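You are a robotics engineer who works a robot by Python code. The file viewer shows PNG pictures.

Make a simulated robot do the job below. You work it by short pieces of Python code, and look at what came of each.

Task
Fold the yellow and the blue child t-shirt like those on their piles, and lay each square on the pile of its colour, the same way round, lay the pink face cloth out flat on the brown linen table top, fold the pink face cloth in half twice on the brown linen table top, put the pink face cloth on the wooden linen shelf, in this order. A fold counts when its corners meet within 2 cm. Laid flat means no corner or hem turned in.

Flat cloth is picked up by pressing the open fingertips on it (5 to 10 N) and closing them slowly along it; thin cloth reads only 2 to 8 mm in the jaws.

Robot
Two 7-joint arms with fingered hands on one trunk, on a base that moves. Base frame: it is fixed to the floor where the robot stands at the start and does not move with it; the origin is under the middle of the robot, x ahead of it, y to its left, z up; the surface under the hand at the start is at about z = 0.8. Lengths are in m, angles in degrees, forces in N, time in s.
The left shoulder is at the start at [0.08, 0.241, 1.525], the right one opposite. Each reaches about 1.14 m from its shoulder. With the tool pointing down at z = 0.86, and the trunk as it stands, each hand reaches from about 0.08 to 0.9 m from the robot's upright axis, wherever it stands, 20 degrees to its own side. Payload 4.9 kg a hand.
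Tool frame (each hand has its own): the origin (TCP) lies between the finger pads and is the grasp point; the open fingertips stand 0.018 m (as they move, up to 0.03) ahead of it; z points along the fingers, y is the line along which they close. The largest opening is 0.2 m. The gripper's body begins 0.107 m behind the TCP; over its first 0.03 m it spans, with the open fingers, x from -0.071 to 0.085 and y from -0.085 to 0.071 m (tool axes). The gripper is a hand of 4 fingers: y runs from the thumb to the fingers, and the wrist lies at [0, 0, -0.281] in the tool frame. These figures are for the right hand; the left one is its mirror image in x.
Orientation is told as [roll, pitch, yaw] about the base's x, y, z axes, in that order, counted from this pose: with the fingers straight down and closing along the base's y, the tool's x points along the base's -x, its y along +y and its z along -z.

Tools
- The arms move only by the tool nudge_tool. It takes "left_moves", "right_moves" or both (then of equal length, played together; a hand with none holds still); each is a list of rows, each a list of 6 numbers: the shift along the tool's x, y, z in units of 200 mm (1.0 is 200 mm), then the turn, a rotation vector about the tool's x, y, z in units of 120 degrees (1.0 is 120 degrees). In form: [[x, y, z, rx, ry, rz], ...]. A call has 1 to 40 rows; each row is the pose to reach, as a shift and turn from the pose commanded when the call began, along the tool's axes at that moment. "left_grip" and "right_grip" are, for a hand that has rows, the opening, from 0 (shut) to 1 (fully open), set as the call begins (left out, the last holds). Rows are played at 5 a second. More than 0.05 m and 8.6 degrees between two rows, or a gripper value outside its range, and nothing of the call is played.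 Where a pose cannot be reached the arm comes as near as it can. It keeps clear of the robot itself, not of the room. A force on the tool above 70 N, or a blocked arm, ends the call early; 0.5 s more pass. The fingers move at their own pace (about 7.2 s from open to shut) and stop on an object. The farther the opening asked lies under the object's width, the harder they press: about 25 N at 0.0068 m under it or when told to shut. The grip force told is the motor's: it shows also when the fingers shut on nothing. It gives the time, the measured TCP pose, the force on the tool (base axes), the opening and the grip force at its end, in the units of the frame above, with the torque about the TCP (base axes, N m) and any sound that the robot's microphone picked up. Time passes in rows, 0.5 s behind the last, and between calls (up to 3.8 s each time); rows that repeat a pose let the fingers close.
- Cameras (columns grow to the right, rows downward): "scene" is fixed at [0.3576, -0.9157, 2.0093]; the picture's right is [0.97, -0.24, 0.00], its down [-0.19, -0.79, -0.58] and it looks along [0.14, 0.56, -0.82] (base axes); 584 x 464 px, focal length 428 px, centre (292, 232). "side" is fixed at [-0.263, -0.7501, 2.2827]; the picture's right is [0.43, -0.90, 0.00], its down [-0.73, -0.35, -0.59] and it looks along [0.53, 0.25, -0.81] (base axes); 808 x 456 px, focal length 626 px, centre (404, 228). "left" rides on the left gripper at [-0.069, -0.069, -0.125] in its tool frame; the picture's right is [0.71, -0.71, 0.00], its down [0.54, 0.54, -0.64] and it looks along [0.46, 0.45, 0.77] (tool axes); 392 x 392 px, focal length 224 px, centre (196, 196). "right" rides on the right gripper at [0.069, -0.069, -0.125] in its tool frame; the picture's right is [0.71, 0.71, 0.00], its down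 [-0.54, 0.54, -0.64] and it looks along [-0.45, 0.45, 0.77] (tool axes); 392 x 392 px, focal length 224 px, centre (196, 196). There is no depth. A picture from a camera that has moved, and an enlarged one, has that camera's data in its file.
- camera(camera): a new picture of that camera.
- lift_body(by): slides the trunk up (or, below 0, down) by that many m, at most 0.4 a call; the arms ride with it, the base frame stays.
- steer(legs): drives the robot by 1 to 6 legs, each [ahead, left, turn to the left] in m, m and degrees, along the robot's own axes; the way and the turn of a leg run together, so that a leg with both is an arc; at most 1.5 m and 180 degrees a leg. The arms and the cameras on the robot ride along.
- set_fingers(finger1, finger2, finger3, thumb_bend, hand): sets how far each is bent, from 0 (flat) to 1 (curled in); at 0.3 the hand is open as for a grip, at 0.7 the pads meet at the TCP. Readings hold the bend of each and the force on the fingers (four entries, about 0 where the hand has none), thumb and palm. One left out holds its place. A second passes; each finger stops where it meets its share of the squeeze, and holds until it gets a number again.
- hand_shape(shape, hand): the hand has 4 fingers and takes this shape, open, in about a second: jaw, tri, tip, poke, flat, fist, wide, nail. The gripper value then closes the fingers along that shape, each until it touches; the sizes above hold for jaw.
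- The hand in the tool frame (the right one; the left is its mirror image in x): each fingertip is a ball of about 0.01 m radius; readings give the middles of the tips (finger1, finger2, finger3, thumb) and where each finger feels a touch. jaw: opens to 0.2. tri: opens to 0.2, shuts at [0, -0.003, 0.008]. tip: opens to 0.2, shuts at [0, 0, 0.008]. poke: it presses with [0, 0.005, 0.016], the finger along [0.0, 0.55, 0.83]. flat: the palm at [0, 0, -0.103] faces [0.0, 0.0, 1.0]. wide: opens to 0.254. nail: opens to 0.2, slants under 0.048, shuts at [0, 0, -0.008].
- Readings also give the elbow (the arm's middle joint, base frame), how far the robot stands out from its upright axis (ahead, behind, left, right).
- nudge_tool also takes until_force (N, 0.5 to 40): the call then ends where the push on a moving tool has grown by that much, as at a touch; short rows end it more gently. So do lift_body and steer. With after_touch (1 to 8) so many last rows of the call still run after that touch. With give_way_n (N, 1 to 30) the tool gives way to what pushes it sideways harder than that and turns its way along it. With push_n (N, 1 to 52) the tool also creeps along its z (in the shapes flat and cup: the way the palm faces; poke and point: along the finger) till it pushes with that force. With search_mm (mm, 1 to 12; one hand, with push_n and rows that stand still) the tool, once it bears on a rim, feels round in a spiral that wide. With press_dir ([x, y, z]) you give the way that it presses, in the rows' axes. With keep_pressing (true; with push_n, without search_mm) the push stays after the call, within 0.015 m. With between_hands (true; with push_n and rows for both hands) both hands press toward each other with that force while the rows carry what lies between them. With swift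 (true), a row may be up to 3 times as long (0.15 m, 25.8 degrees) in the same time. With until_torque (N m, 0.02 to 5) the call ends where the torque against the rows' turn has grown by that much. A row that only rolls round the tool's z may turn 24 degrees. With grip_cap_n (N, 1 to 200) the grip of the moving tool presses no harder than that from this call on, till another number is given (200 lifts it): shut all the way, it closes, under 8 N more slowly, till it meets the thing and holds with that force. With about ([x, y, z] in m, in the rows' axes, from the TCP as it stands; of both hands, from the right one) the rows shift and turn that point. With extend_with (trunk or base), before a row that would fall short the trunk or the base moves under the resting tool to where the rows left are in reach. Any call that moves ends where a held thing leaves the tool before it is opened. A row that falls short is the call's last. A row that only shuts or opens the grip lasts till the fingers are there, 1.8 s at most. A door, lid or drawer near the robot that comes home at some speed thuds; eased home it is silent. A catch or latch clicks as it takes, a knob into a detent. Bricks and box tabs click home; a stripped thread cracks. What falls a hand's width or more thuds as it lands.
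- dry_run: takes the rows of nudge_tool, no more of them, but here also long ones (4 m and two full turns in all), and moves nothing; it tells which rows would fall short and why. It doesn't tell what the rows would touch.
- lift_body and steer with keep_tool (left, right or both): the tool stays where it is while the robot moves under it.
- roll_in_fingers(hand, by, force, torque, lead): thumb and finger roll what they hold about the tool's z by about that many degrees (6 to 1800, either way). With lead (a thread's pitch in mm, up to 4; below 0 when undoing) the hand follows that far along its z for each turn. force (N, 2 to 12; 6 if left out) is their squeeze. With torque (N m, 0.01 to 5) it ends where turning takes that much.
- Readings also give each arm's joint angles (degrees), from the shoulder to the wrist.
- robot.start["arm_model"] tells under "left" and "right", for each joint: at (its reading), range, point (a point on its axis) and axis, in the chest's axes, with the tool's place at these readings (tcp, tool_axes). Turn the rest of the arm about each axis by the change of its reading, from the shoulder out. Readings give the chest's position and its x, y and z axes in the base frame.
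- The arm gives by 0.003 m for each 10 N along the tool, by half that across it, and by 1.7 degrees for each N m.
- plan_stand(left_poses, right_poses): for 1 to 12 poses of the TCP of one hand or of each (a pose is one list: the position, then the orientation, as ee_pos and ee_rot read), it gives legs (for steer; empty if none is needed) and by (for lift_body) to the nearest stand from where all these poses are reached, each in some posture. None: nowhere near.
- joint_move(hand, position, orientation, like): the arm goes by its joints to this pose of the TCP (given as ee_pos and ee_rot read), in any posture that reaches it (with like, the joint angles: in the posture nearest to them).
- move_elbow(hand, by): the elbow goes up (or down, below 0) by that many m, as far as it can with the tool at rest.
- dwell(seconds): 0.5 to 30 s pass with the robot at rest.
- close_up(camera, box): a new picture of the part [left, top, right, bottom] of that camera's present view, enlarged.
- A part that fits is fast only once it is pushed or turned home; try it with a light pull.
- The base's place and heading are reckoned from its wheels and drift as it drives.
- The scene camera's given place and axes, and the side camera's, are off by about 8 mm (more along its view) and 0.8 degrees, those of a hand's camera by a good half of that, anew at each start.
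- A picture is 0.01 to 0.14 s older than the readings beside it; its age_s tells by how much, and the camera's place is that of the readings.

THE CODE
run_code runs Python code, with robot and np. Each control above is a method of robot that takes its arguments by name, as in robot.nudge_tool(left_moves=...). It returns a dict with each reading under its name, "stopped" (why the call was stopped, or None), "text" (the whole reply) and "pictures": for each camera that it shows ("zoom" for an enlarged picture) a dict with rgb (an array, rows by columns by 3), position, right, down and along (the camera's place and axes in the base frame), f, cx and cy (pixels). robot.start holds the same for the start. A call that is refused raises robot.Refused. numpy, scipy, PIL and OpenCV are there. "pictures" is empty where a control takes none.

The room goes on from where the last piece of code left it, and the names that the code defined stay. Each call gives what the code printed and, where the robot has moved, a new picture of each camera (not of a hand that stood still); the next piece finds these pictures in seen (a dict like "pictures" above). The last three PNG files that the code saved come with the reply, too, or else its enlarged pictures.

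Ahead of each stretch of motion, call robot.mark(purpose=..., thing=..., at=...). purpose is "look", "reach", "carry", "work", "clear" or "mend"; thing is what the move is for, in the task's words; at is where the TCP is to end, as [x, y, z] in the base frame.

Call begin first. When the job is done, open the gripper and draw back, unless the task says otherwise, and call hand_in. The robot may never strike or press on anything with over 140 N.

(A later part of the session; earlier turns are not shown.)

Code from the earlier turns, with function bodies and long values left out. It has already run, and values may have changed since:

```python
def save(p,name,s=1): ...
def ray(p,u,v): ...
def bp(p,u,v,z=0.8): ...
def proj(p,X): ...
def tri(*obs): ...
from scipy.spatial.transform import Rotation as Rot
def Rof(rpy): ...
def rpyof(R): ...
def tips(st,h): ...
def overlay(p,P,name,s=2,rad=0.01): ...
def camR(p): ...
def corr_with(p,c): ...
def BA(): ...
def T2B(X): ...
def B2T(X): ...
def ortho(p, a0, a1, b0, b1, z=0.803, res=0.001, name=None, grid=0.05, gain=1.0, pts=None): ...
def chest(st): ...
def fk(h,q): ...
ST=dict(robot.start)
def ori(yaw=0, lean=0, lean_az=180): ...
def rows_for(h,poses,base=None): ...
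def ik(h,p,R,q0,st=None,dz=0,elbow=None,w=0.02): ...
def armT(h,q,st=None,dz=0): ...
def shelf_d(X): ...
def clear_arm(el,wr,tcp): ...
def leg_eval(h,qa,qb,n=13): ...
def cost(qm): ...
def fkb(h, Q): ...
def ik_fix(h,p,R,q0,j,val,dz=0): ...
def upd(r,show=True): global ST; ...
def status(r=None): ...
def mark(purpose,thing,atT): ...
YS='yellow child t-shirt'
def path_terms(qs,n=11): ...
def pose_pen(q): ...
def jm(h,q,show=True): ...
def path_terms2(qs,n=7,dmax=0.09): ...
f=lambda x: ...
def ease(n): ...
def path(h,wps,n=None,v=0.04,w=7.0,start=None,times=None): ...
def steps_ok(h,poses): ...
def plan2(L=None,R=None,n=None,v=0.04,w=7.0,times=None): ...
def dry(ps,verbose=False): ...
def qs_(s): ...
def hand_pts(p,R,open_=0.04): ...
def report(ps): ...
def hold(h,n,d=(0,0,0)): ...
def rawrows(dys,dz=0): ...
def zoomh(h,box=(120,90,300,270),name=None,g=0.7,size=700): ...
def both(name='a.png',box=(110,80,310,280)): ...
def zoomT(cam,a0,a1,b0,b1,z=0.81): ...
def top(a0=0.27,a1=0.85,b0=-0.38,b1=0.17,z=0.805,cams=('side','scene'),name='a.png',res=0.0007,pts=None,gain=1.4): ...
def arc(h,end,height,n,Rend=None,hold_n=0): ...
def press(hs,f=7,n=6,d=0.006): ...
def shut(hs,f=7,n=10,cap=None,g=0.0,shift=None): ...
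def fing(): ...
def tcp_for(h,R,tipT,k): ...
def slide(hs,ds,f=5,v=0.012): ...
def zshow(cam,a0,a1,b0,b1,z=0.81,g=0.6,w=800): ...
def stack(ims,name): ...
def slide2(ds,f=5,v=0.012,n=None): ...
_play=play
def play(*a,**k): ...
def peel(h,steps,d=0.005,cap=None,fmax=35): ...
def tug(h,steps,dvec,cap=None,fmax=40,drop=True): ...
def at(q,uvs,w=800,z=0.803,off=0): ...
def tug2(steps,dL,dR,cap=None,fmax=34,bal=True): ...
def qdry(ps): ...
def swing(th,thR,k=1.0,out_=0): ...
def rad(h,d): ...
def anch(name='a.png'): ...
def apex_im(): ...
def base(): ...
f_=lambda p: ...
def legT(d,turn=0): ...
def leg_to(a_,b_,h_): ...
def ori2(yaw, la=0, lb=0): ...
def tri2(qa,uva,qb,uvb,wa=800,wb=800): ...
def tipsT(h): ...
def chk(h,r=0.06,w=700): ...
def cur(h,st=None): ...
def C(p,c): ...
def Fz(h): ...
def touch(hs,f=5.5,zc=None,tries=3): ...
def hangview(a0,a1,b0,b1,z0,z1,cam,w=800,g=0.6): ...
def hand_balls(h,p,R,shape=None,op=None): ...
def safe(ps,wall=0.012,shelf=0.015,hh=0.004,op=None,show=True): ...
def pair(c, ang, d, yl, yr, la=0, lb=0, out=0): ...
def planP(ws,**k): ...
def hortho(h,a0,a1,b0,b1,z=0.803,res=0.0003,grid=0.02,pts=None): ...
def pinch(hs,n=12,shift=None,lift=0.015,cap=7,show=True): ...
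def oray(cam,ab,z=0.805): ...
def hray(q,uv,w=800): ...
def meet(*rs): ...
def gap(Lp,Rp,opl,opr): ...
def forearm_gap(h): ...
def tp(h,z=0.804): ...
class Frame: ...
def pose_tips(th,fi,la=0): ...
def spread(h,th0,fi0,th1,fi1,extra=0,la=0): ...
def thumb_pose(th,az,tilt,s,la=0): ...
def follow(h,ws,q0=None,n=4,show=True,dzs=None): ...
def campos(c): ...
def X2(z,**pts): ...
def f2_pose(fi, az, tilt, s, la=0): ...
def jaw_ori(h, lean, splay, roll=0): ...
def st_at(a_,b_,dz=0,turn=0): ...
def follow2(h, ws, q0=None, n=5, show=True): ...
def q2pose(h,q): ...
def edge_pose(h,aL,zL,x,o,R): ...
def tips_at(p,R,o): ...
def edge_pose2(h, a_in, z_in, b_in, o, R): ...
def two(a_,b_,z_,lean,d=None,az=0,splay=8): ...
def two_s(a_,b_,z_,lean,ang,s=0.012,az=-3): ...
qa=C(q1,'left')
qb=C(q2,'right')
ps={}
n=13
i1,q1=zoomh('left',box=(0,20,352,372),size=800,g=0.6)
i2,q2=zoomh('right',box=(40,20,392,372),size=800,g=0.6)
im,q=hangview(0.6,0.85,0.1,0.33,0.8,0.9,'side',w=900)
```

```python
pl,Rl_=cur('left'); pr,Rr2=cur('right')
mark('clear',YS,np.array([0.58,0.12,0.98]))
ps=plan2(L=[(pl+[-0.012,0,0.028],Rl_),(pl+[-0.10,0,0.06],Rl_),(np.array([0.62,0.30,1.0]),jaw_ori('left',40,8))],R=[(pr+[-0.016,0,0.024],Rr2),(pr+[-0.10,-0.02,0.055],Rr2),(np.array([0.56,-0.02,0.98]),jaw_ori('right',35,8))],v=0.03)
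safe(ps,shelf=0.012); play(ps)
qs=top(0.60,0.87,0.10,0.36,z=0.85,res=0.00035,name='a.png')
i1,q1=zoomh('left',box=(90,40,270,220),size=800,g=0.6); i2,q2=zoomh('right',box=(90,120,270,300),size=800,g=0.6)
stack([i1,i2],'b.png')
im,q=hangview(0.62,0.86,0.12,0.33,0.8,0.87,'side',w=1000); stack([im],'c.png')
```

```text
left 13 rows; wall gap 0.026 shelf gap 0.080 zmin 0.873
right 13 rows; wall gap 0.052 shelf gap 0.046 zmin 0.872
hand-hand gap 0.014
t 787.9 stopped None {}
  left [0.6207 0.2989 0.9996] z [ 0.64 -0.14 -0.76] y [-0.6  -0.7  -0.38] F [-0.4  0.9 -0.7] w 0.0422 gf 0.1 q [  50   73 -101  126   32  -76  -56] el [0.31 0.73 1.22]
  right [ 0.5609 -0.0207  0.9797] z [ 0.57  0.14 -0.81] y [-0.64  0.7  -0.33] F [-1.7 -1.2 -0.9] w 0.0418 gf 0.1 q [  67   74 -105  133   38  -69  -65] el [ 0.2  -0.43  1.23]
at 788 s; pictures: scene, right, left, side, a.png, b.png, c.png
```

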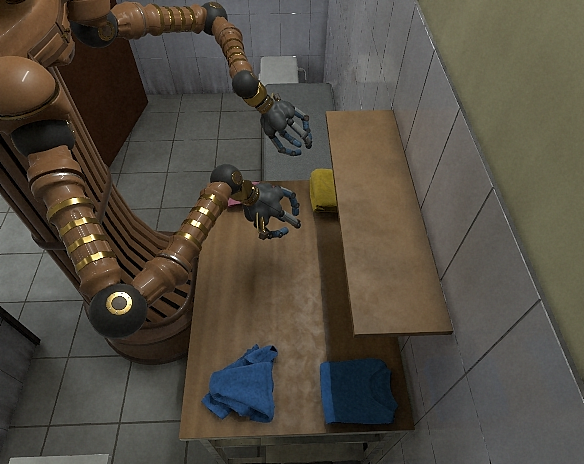

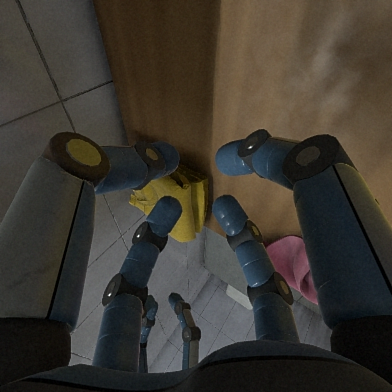

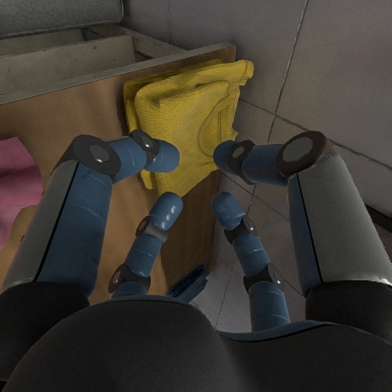

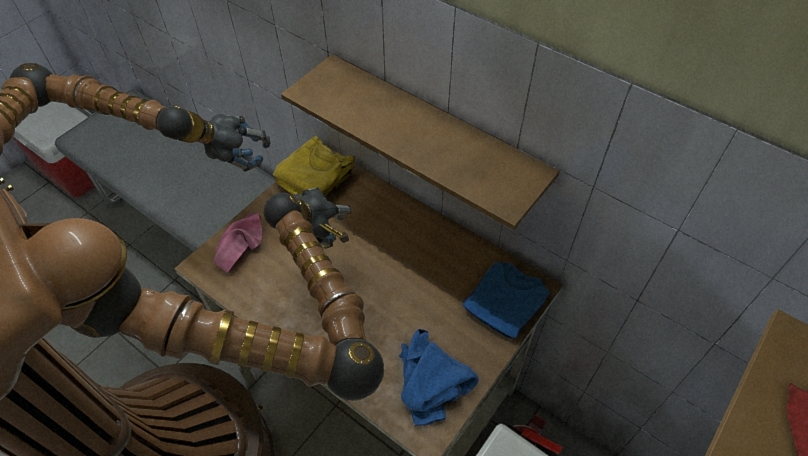

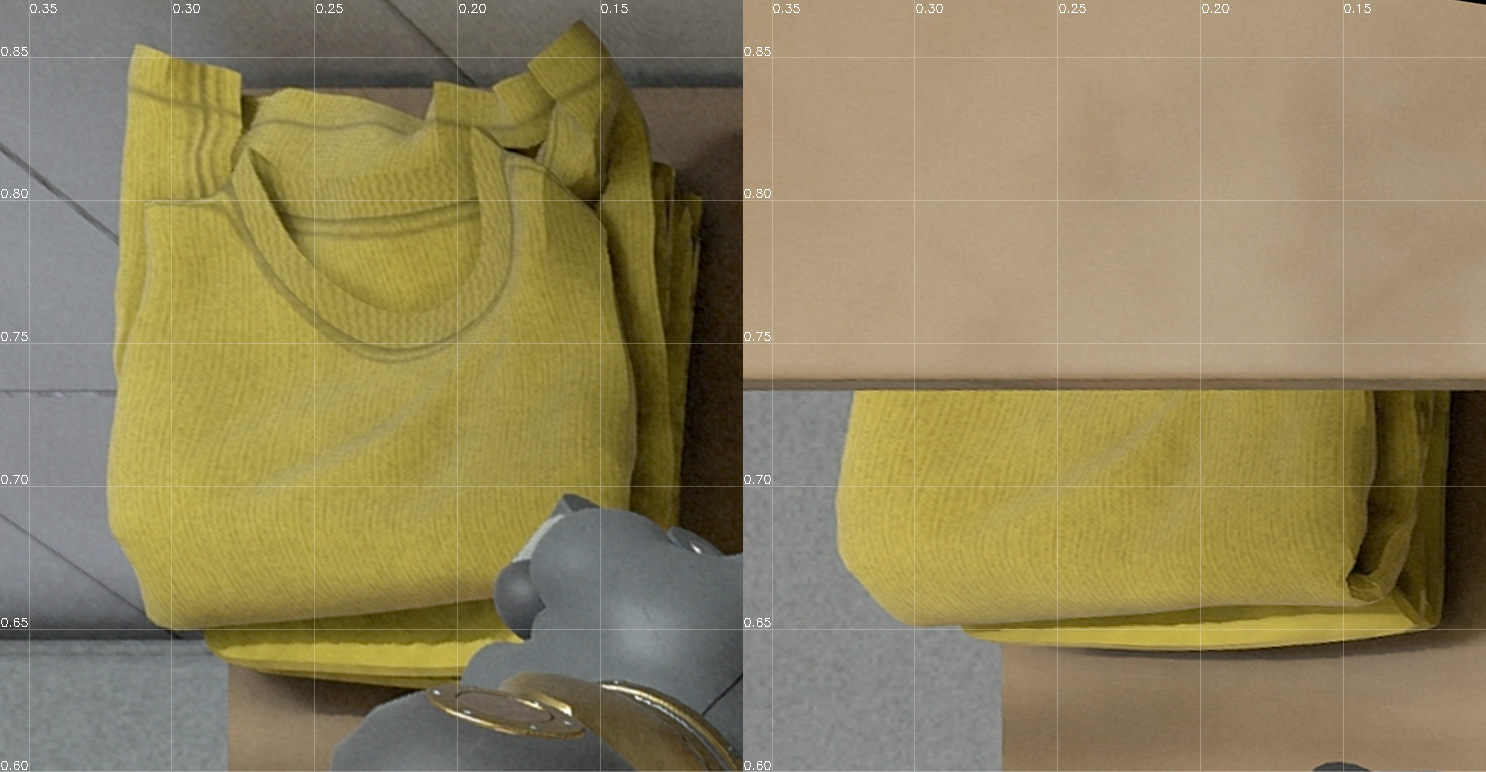

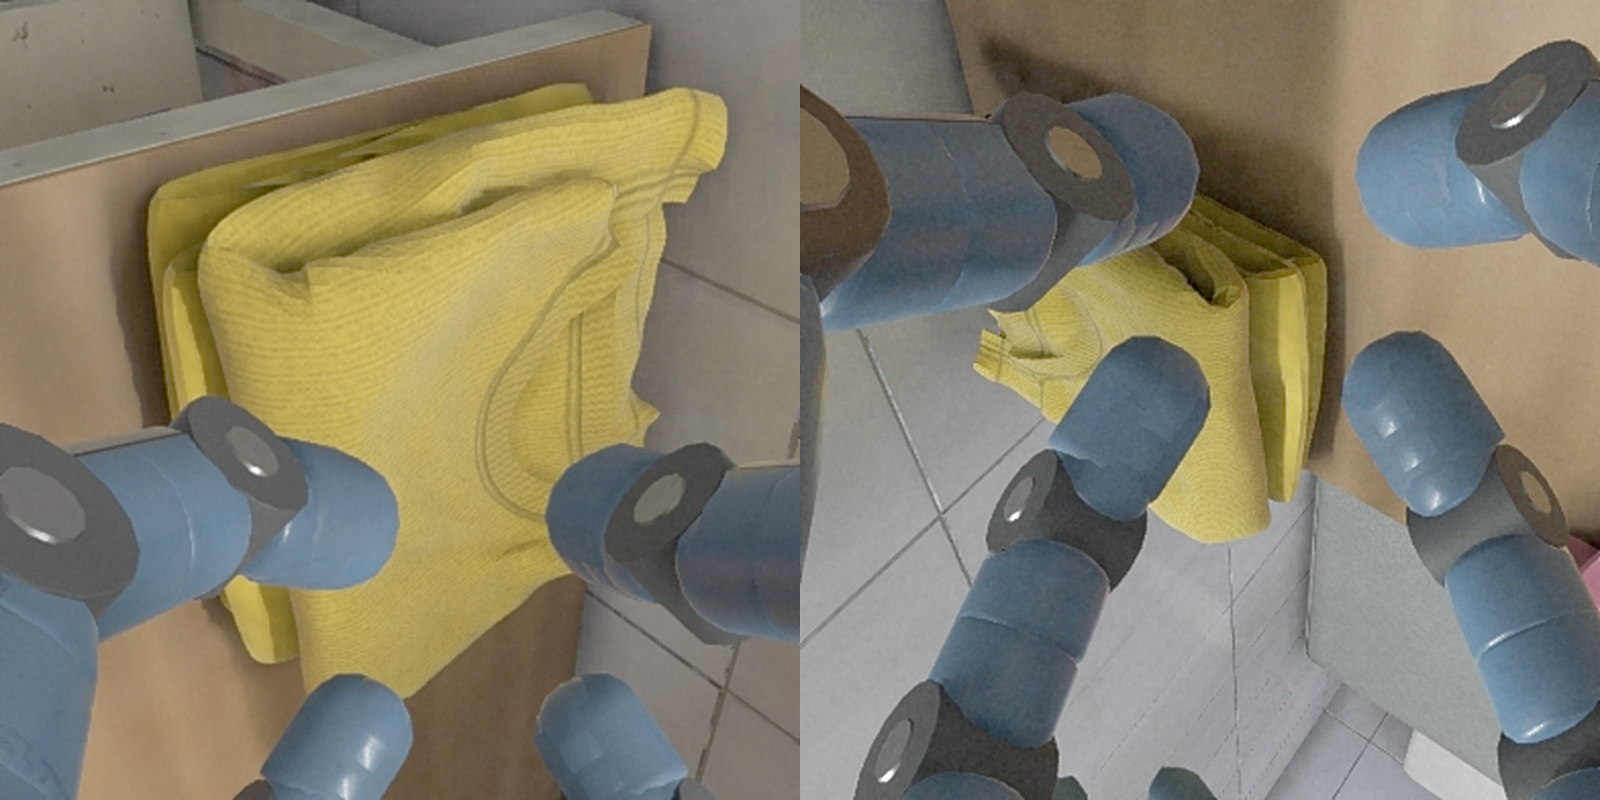

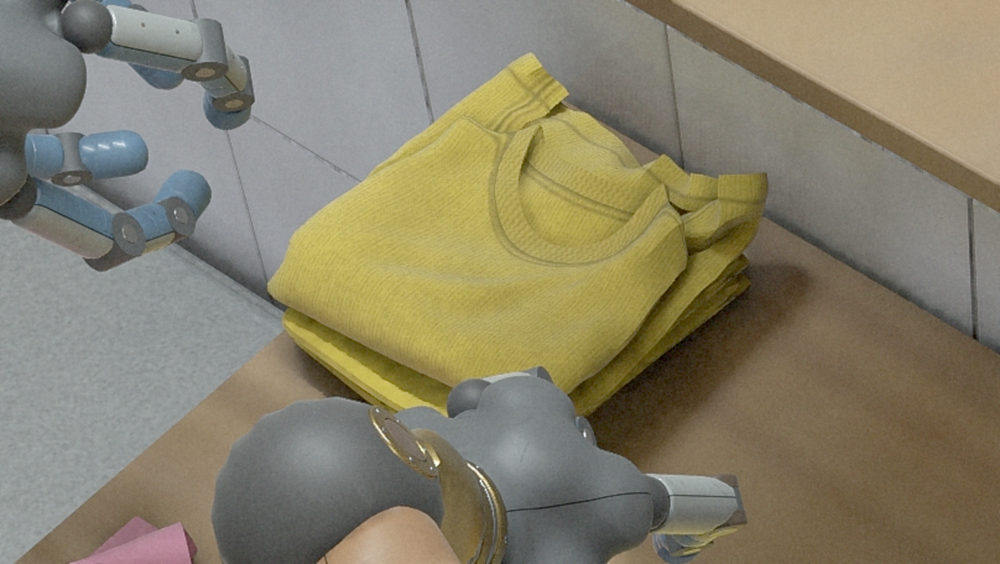

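```python
qa=C(q1,'left')
print('L shoulder',meet(hray(qa,(613,188)),oray('side',(0.799,0.309),0.85)))
print('L collar tip',meet(hray(qa,(632,262)),oray('side',(0.818,0.273),0.85)))
print('L hem corner',meet(hray(qa,(722,95)),oray('side',(0.854,0.312),0.85)))
print('L flap corner',meet(hray(qa,(686,202)),oray('side',(0.844,0.276),0.85)))
print('collar front',meet(hray(qa,(478,420)),oray('side',(0.746,0.225),0.85)))
print('R hem corner',meet(hray(qa,(660,413)),oray('side',(0.863,0.157),0.85)))
print('L loop top',meet(hray(qa,(308,268)),oray('side',(0.684,0.321),0.85)))
qb=C(q2,'right')
i2,q2=zoomh('right',box=(120,150,220,250),size=800,g=0.5); i1,q1=zoomh('left',box=(120,45,260,135),size=900,g=0.6)
stack([i1,i2],'a.png')
```

```text
L shoulder (array([0.7879, 0.2957, 0.8668]), [0.0005, 0.0005])
L collar tip (array([0.8098, 0.2643, 0.8603]), [0.0014, 0.0014])
L hem corner (array([0.8495, 0.3071, 0.8555]), [0.0007, 0.0007])
L flap corner (array([0.8419, 0.2737, 0.8528]), [0.0003, 0.0003])
collar front (array([0.7451, 0.2237, 0.852 ]), [0.0002, 0.0002])
R hem corner (array([0.8725, 0.167 , 0.8334]), [0.0014, 0.0014])
L loop top (array([0.6733, 0.3054, 0.8703]), [0.0003, 0.0003])
at 788 s; pictures: a.png
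```

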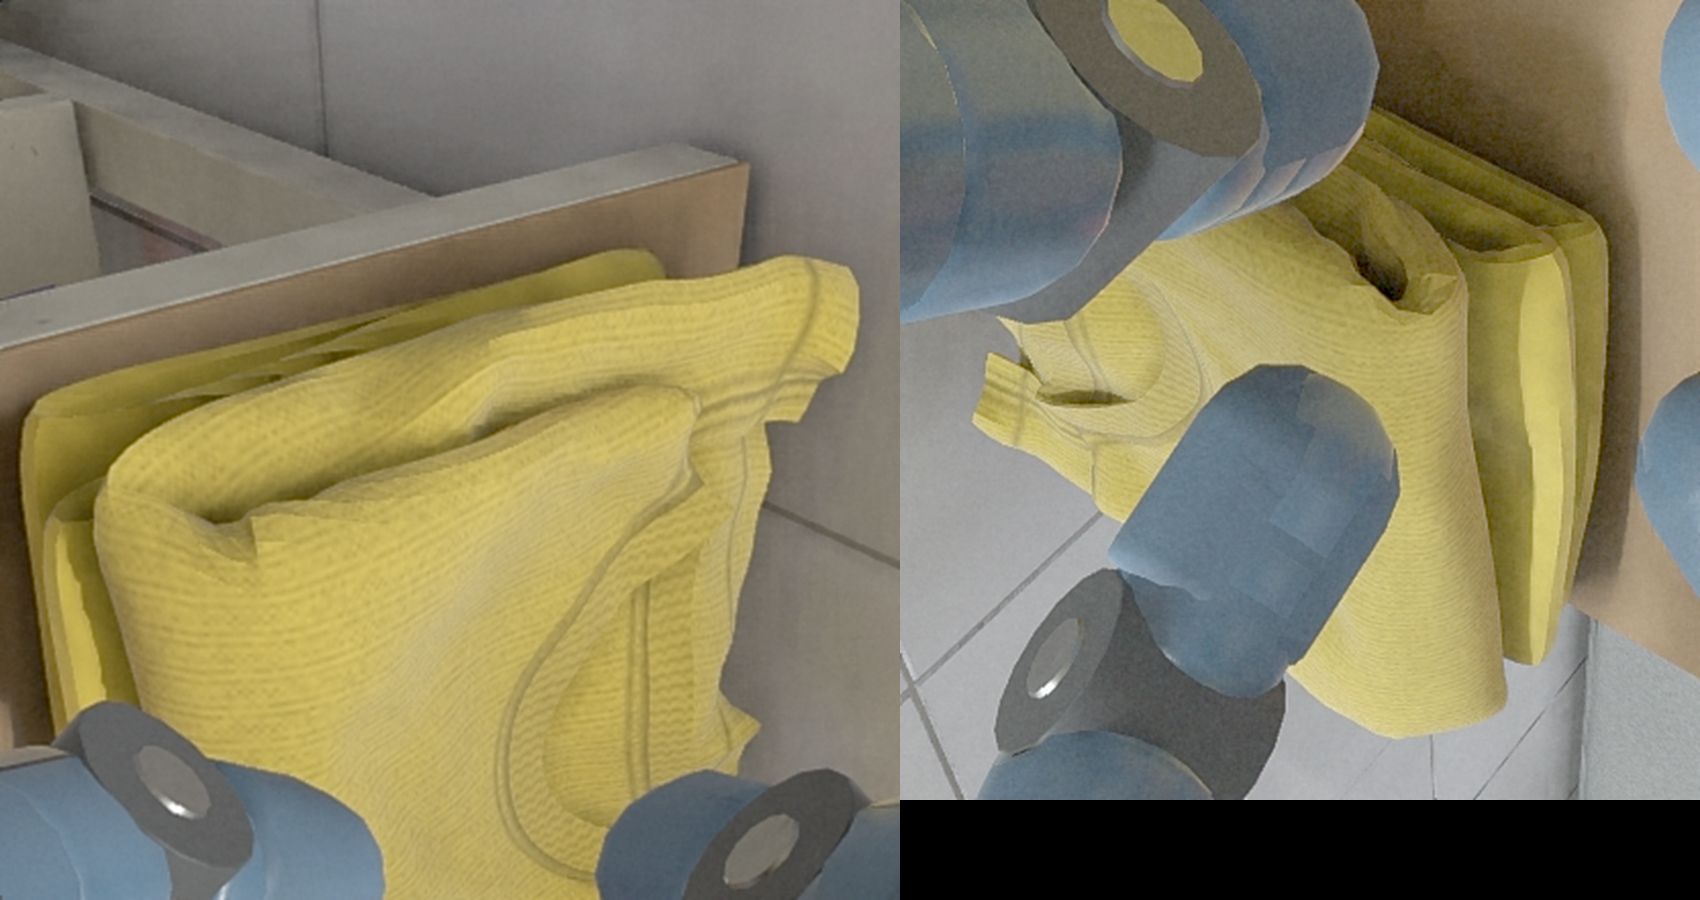

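```python
def low_pose(h,a_,b_,z_,o,R):
    T=tips_at(np.zeros(3),R,o); low=np.argsort(T[:,2])[:2]; return np.array([a_,b_,z_])-T[low].mean(0),R
def level_ori(h,lean,splay):
    f=lambda r:(lambda T:(T[:,2][np.argsort(T[:,2])[:2]]@[1,-1]))(tips_at(np.zeros(3),jaw_ori(h,lean,splay,r),0.04))
    rs=np.linspace(-25,25,201); return jaw_ori(h,lean,splay,rs[np.argmin([abs(f(r)) for r in rs])])
LV={h:level_ori(h,33,7) for h in('left','right')}
for h in LV: print(tips_at(*low_pose(h,0.725,0.287 if h=='left' else 0.157,0.858,0.042,LV[h]),0.042).round(3).tolist())
mark('mend',YS,np.array([0.71,0.222,0.872]))
ps=plan2(L=[low_pose('left',0.715,0.287,0.90,0.042,LV['left']),low_pose('left',0.725,0.287,0.859,0.042,LV['left'])],R=[low_pose('right',0.715,0.15,0.90,0.042,LV['right']),low_pose('right',0.725,0.157,0.859,0.042,LV['right'])],v=0.032,times=[3,1.5+3])
safe(ps,hh=0.0); play(ps)
print(tipsT('left').round(3),tipsT('right').round(3))
i1,q1=zoomh('left',box=(0,20,352,372),size=800,g=0.6); i2,q2=zoomh('right',box=(40,20,392,372),size=800,g=0.6)
stack([i1,i2],'b.png')
```

```text
[[0.756, 0.258, 0.882], [0.72, 0.266, 0.858], [0.73, 0.308, 0.858], [0.765, 0.3, 0.882]]
[[0.73, 0.136, 0.858], [0.72, 0.178, 0.858], [0.756, 0.186, 0.882], [0.765, 0.144, 0.882]]
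left 11 rows; wall gap 0.088 shelf gap 0.078 zmin 0.849
right 11 rows; wall gap 0.088 shelf gap 0.057 zmin 0.849
hand-hand gap -0.017
Traceback (most recent call last):
  File "code307", line 10, in <module>
    safe(ps,hh=0.0); play(ps)
    ~~~~^^^^^^^^^^^
  File "code131", line 26, in safe
    assert d>hh
           ^^^^
AssertionError
at 788 s; pictures: none, as the robot has not moved
```

```python
def in_pose(h,a_,b_,z_,o,R): return edge_pose2(h,a_,z_,b_,o,R)
for sp,rl in((10,0),(12,4),(14,6),(12,0)):
    LV={h:jaw_ori(h,33,sp,rl) for h in('left','right')}
    A=in_pose('left',0.725,0.268,0.859,0.042,LV['left']); B=in_pose('right',0.725,0.176,0.859,0.042,LV['right'])
    print(sp,rl,round(gap(A,B,0.042,0.042),4),tips_at(*A,0.042).round(3).tolist())
```

```text
10 0 0.0205 [[0.762, 0.268, 0.883], [0.725, 0.268, 0.859], [0.729, 0.311, 0.853], [0.766, 0.311, 0.876]]
12 4 0.0144 [[0.761, 0.265, 0.883], [0.725, 0.268, 0.859], [0.733, 0.311, 0.853], [0.769, 0.308, 0.877]]
14 6 0.0137 [[0.761, 0.264, 0.884], [0.725, 0.268, 0.859], [0.735, 0.31, 0.853], [0.771, 0.306, 0.877]]
12 0 0.0246 [[0.762, 0.268, 0.883], [0.725, 0.268, 0.859], [0.73, 0.311, 0.851], [0.767, 0.311, 0.875]]
at 788 s; pictures: none, as the robot has not moved
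```

```python
LV={h:jaw_ori(h,33,10,0) for h in('left','right')}
ps=plan2(L=[in_pose('left',0.715,0.270,0.90,0.042,LV['left']),in_pose('left',0.725,0.268,0.858,0.042,LV['left'])],R=[in_pose('right',0.715,0.170,0.90,0.042,LV['right']),in_pose('right',0.725,0.176,0.858,0.042,LV['right'])],v=0.032,times=[3,4.5])
safe(ps,hh=0.0); play(ps)
print(tipsT('left').round(3),tipsT('right').round(3),ST.get('left_touch'),ST.get('right_touch'))
i1,q1=zoomh('left',box=(0,20,352,372),size=800,g=0.6); i2,q2=zoomh('right',box=(40,20,392,372),size=800,g=0.6)
stack([i1,i2],'b.png')
```

```text
left 11 rows; wall gap 0.089 shelf gap 0.083 zmin 0.842
right 11 rows; wall gap 0.089 shelf gap 0.056 zmin 0.842
hand-hand gap 0.020
t 790.6 stopped None {}
  left [0.7405 0.2911 0.8744] z [ 0.54 -0.17 -0.83] y [-0.66 -0.7  -0.28] F [-1.   0.5  0. ] w 0.0421 gf 0.1 q [  40   68 -102   96   40  -58  -68] el [0.34 0.66 1.19]
  right [0.7403 0.1535 0.8761] z [ 0.54  0.17 -0.82] y [-0.66  0.7  -0.29] F [-1.5 -2.3  3.6] w 0.0422 gf 0.0 q [ 34  66 -99  94  38 -60 -67] el [ 0.36 -0.25  1.17]
[[0.729 0.311 0.853]
 [0.725 0.269 0.859]
 [0.76  0.268 0.883]
 [0.765 0.311 0.877]] [[0.729 0.134 0.856]
 [0.727 0.175 0.862]
 [0.761 0.176 0.884]
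 [0.765 0.133 0.878]] [[-0.1158, 0.0005, 0.0146], None, None, [-0.0018, -0.0214, 0.0159]] [None, None, None, [0.0002, -0.0375, 0.0191]]
at 791 s; pictures: scene, right, left, side, b.png
```

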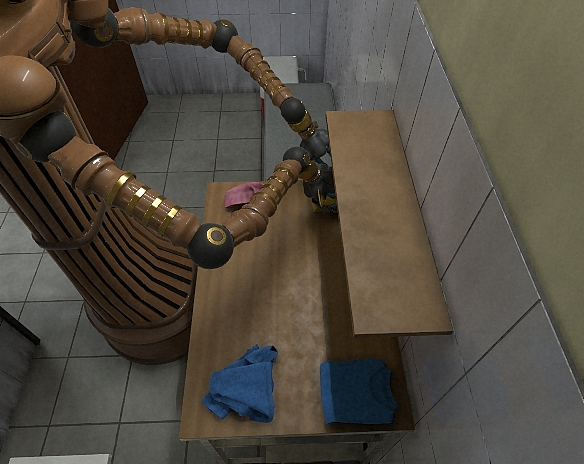

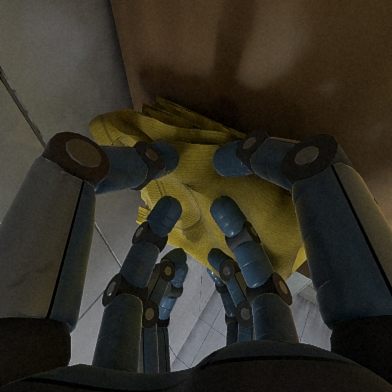

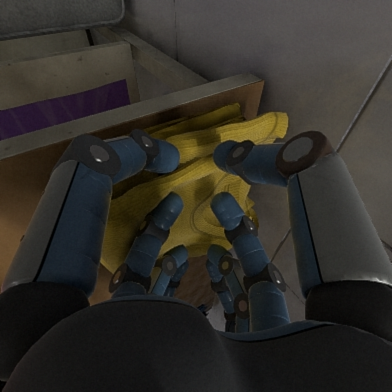

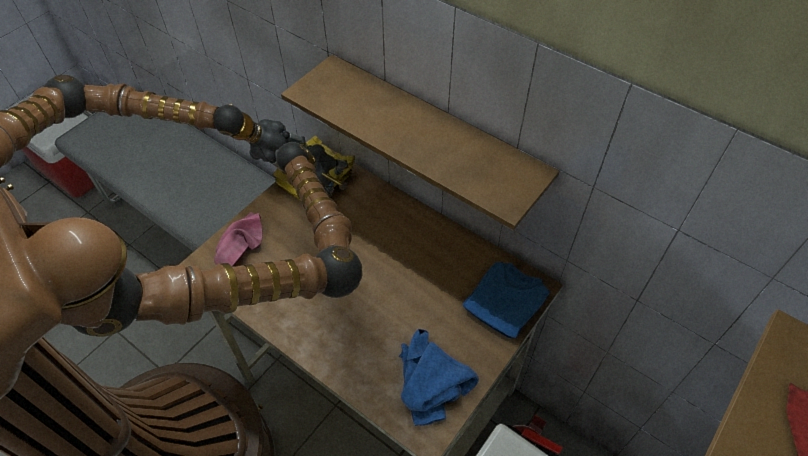

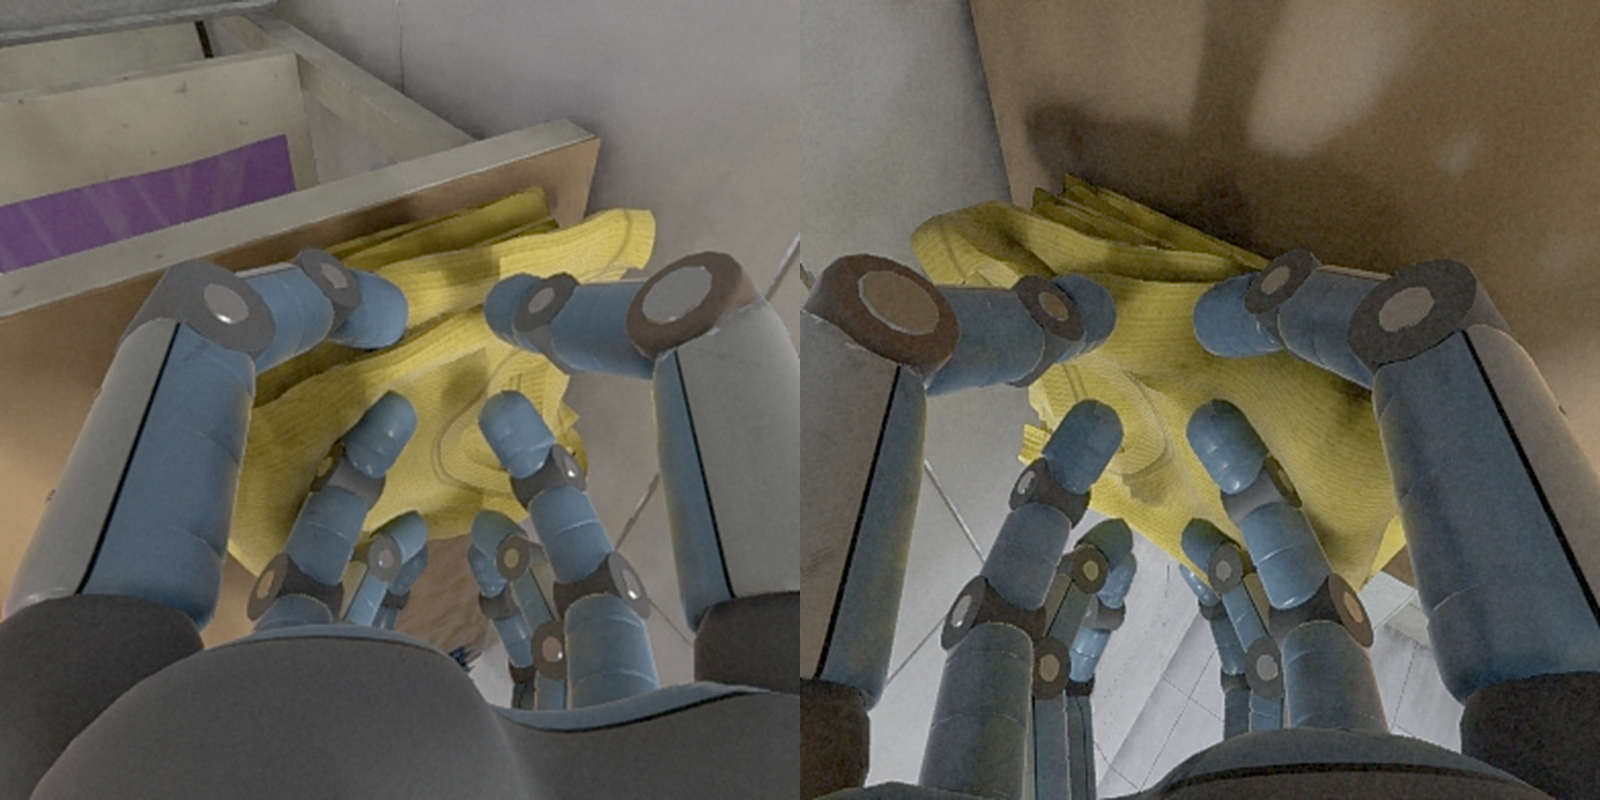

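```python
qa0=C(q1,'left'); print('before',at(qa0,[(650,212)],z=0.855))
ps=plan2(L=[in_pose('left',0.725,0.268,0.8555,0.042,LV['left']),in_pose('left',0.711,0.268,0.8555,0.042,LV['left'])],R=[in_pose('right',0.725,0.176,0.8595,0.042,LV['right']),in_pose('right',0.711,0.176,0.8595,0.042,LV['right'])],n=5,times=[1,3])
play(ps)
i1,q1=zoomh('left',box=(0,20,352,372),size=800,g=0.6); i2,q2=zoomh('right',box=(40,20,392,372),size=800,g=0.6)
stack([i1,i2],'b.png')
qs=top(0.60,0.87,0.10,0.36,z=0.85,res=0.00035,name='a.png')
```

```text
before [[0.8466 0.3107 0.855 ]]
t 792.1 stopped None {}
  left [0.7277 0.2909 0.8716] z [ 0.54 -0.17 -0.83] y [-0.66 -0.7  -0.28] F [0.8 0.9 1.8] w 0.0418 gf 0.2 q [  42   68 -102   98   39  -58  -67] el [0.34 0.67 1.18]
  right [0.7295 0.152  0.8749] z [ 0.54  0.17 -0.83] y [-0.66  0.7  -0.28] F [ 3.4 -0.9  4.6] w 0.0418 gf 0.1 q [ 35  66 -99  95  38 -61 -66] el [ 0.35 -0.25  1.17]
at 792 s; pictures: scene, right, left, side, b.png, a.png
```

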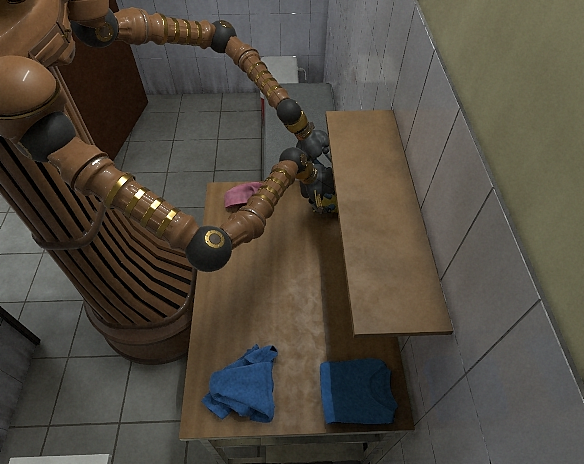

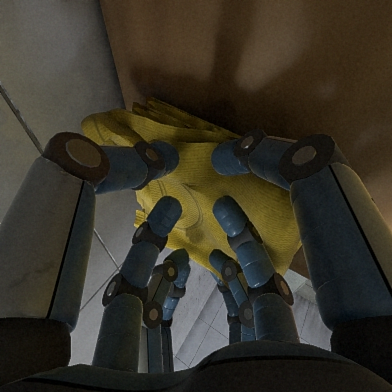

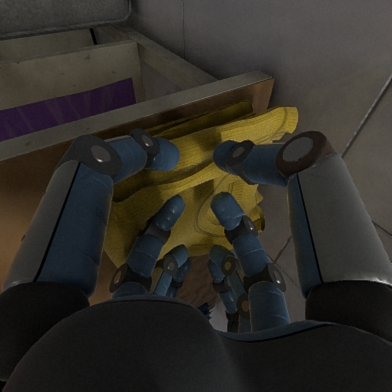

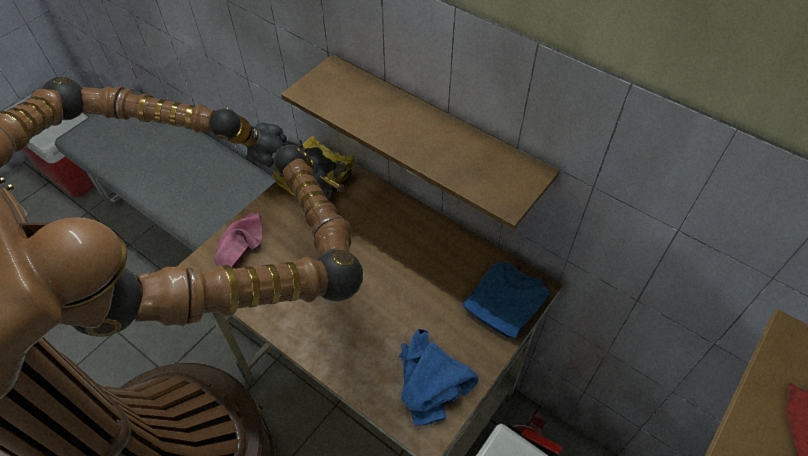

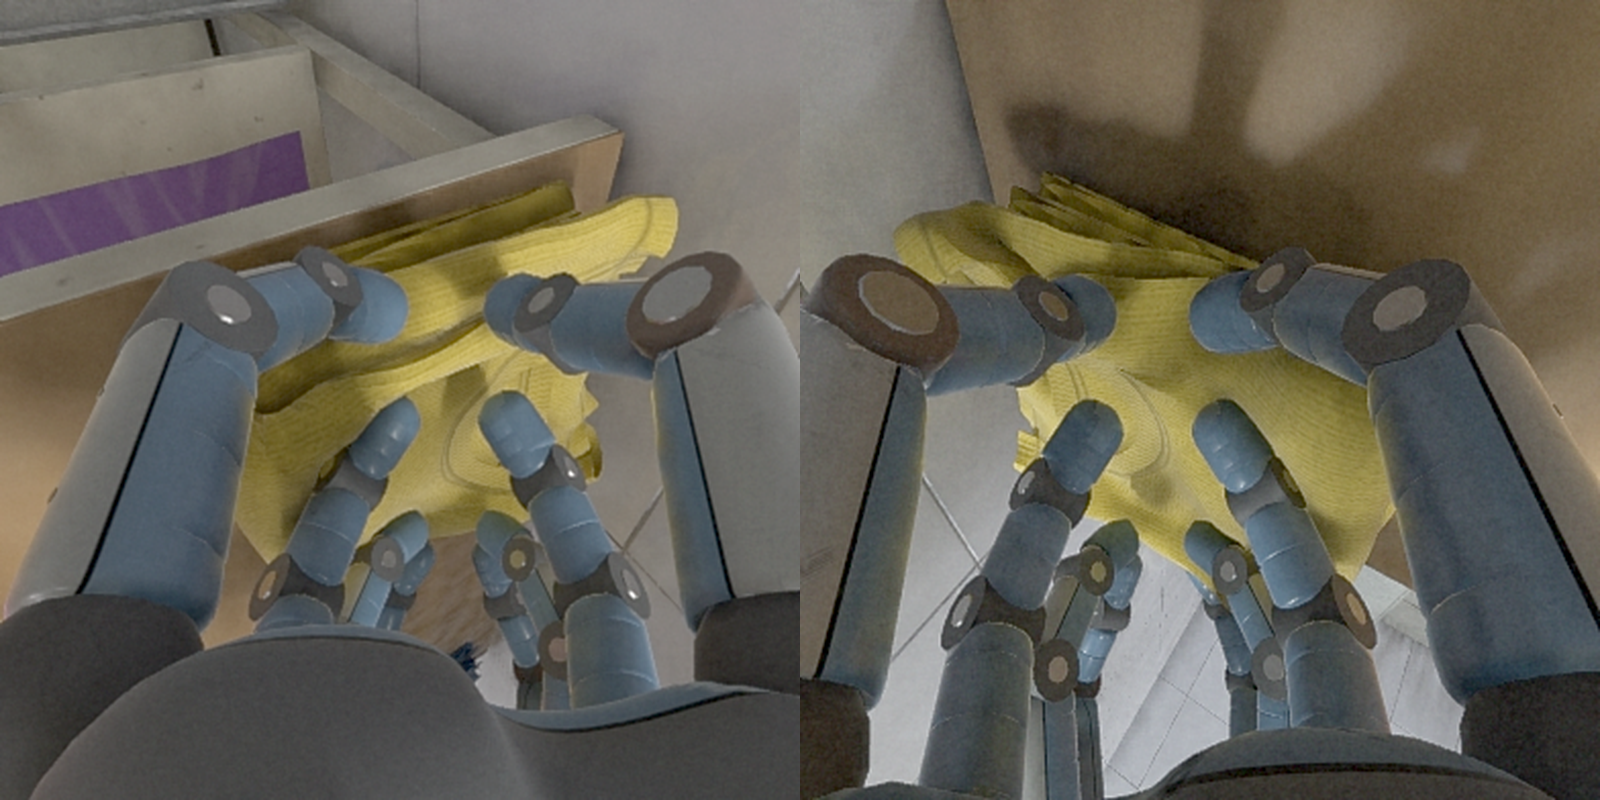

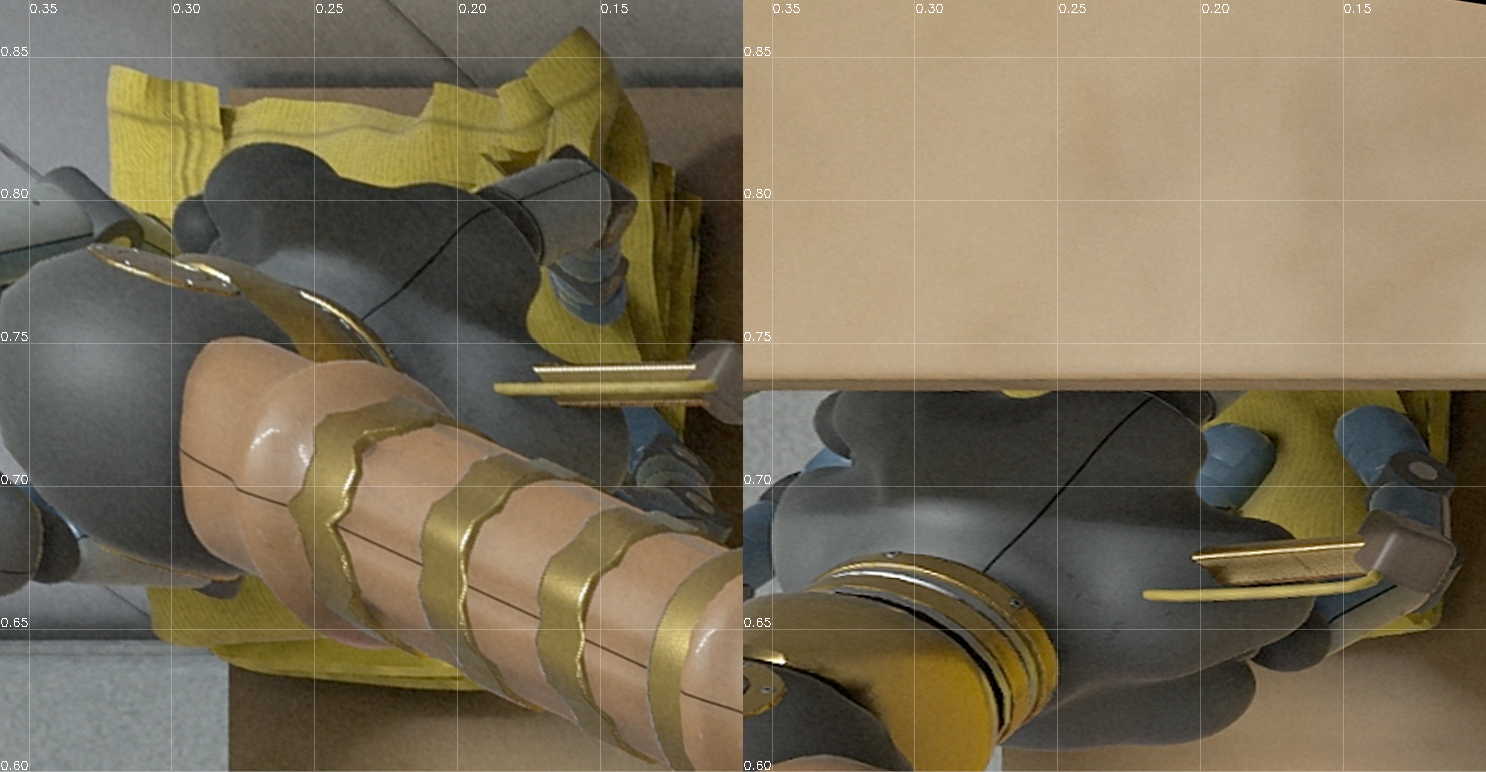

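```python
LV['left']=jaw_ori('left',33,10,4)
WL=[in_pose('left',0.712,0.266,0.872,0.042,LV['left']),in_pose('left',0.716,0.256,0.872,0.042,LV['left']),in_pose('left',0.720,0.256,0.858,0.042,LV['left'])]
WR=[in_pose('right',0.714,0.176,0.861,0.042,LV['right'])]*3
ps=plan2(L=WL,R=WR,n=5,times=[1,2,3.2]); safe(ps,hh=0.0); play(ps)
ps=plan2(L=[in_pose('left',0.752,0.256,0.858,0.042,LV['left'])],R=[in_pose('right',0.746,0.176,0.861,0.042,LV['right'])],n=6); safe(ps,hh=0.0); play(ps)
print(tipsT('left').round(3),tipsT('right').round(3))
i1,q1=zoomh('left',box=(0,20,352,372),size=800,g=0.6); i2,q2=zoomh('right',box=(40,20,392,372),size=800,g=0.6)
stack([i1,i2],'b.png')
qs=top(0.60,0.87,0.10,0.36,z=0.85,res=0.00035,name='a.png')
```

```text
left 5 rows; wall gap 0.091 shelf gap 0.112 zmin 0.843
right 5 rows; wall gap 0.100 shelf gap 0.075 zmin 0.844
hand-hand gap 0.004
t 793.6 stopped None {}
  left [0.7367 0.2773 0.8744] z [ 0.54 -0.18 -0.82] y [-0.7  -0.65 -0.32] F [-3.5  0.4  2.1] w 0.0419 gf 0.0 q [  39   69 -102   96   40  -58  -70] el [0.35 0.66 1.19]
  right [0.7295 0.1529 0.8769] z [ 0.54  0.18 -0.82] y [-0.66  0.7  -0.28] F [ 2.6 -2.8  3.7] w 0.0424 gf 0.2 q [ 35  66 -99  96  38 -61 -66] el [ 0.35 -0.25  1.17]
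left 6 rows; wall gap 0.059 shelf gap 0.100 zmin 0.843
right 6 rows; wall gap 0.068 shelf gap 0.051 zmin 0.845
hand-hand gap 0.004
t 795.3 stopped None {}
  left [0.7685 0.2778 0.8747] z [ 0.53 -0.17 -0.83] y [-0.7  -0.64 -0.32] F [-3.4  0.1  2.2] w 0.0421 gf 0.1 q [  36   70 -101   90   43  -56  -74] el [0.36 0.64 1.2 ]
  right [0.7595 0.1547 0.8764] z [ 0.53  0.17 -0.83] y [-0.66  0.7  -0.28] F [-6.8 -1.3  6.9] w 0.0418 gf 0.1 q [ 32  67 -97  90  41 -59 -69] el [ 0.37 -0.24  1.18]
[[0.758 0.299 0.854]
 [0.751 0.257 0.858]
 [0.787 0.254 0.882]
 [0.794 0.296 0.878]] [[0.747 0.135 0.854]
 [0.744 0.177 0.862]
 [0.78  0.177 0.885]
 [0.784 0.134 0.878]]
at 796 s; pictures: scene, right, left, side, b.png, a.png
```

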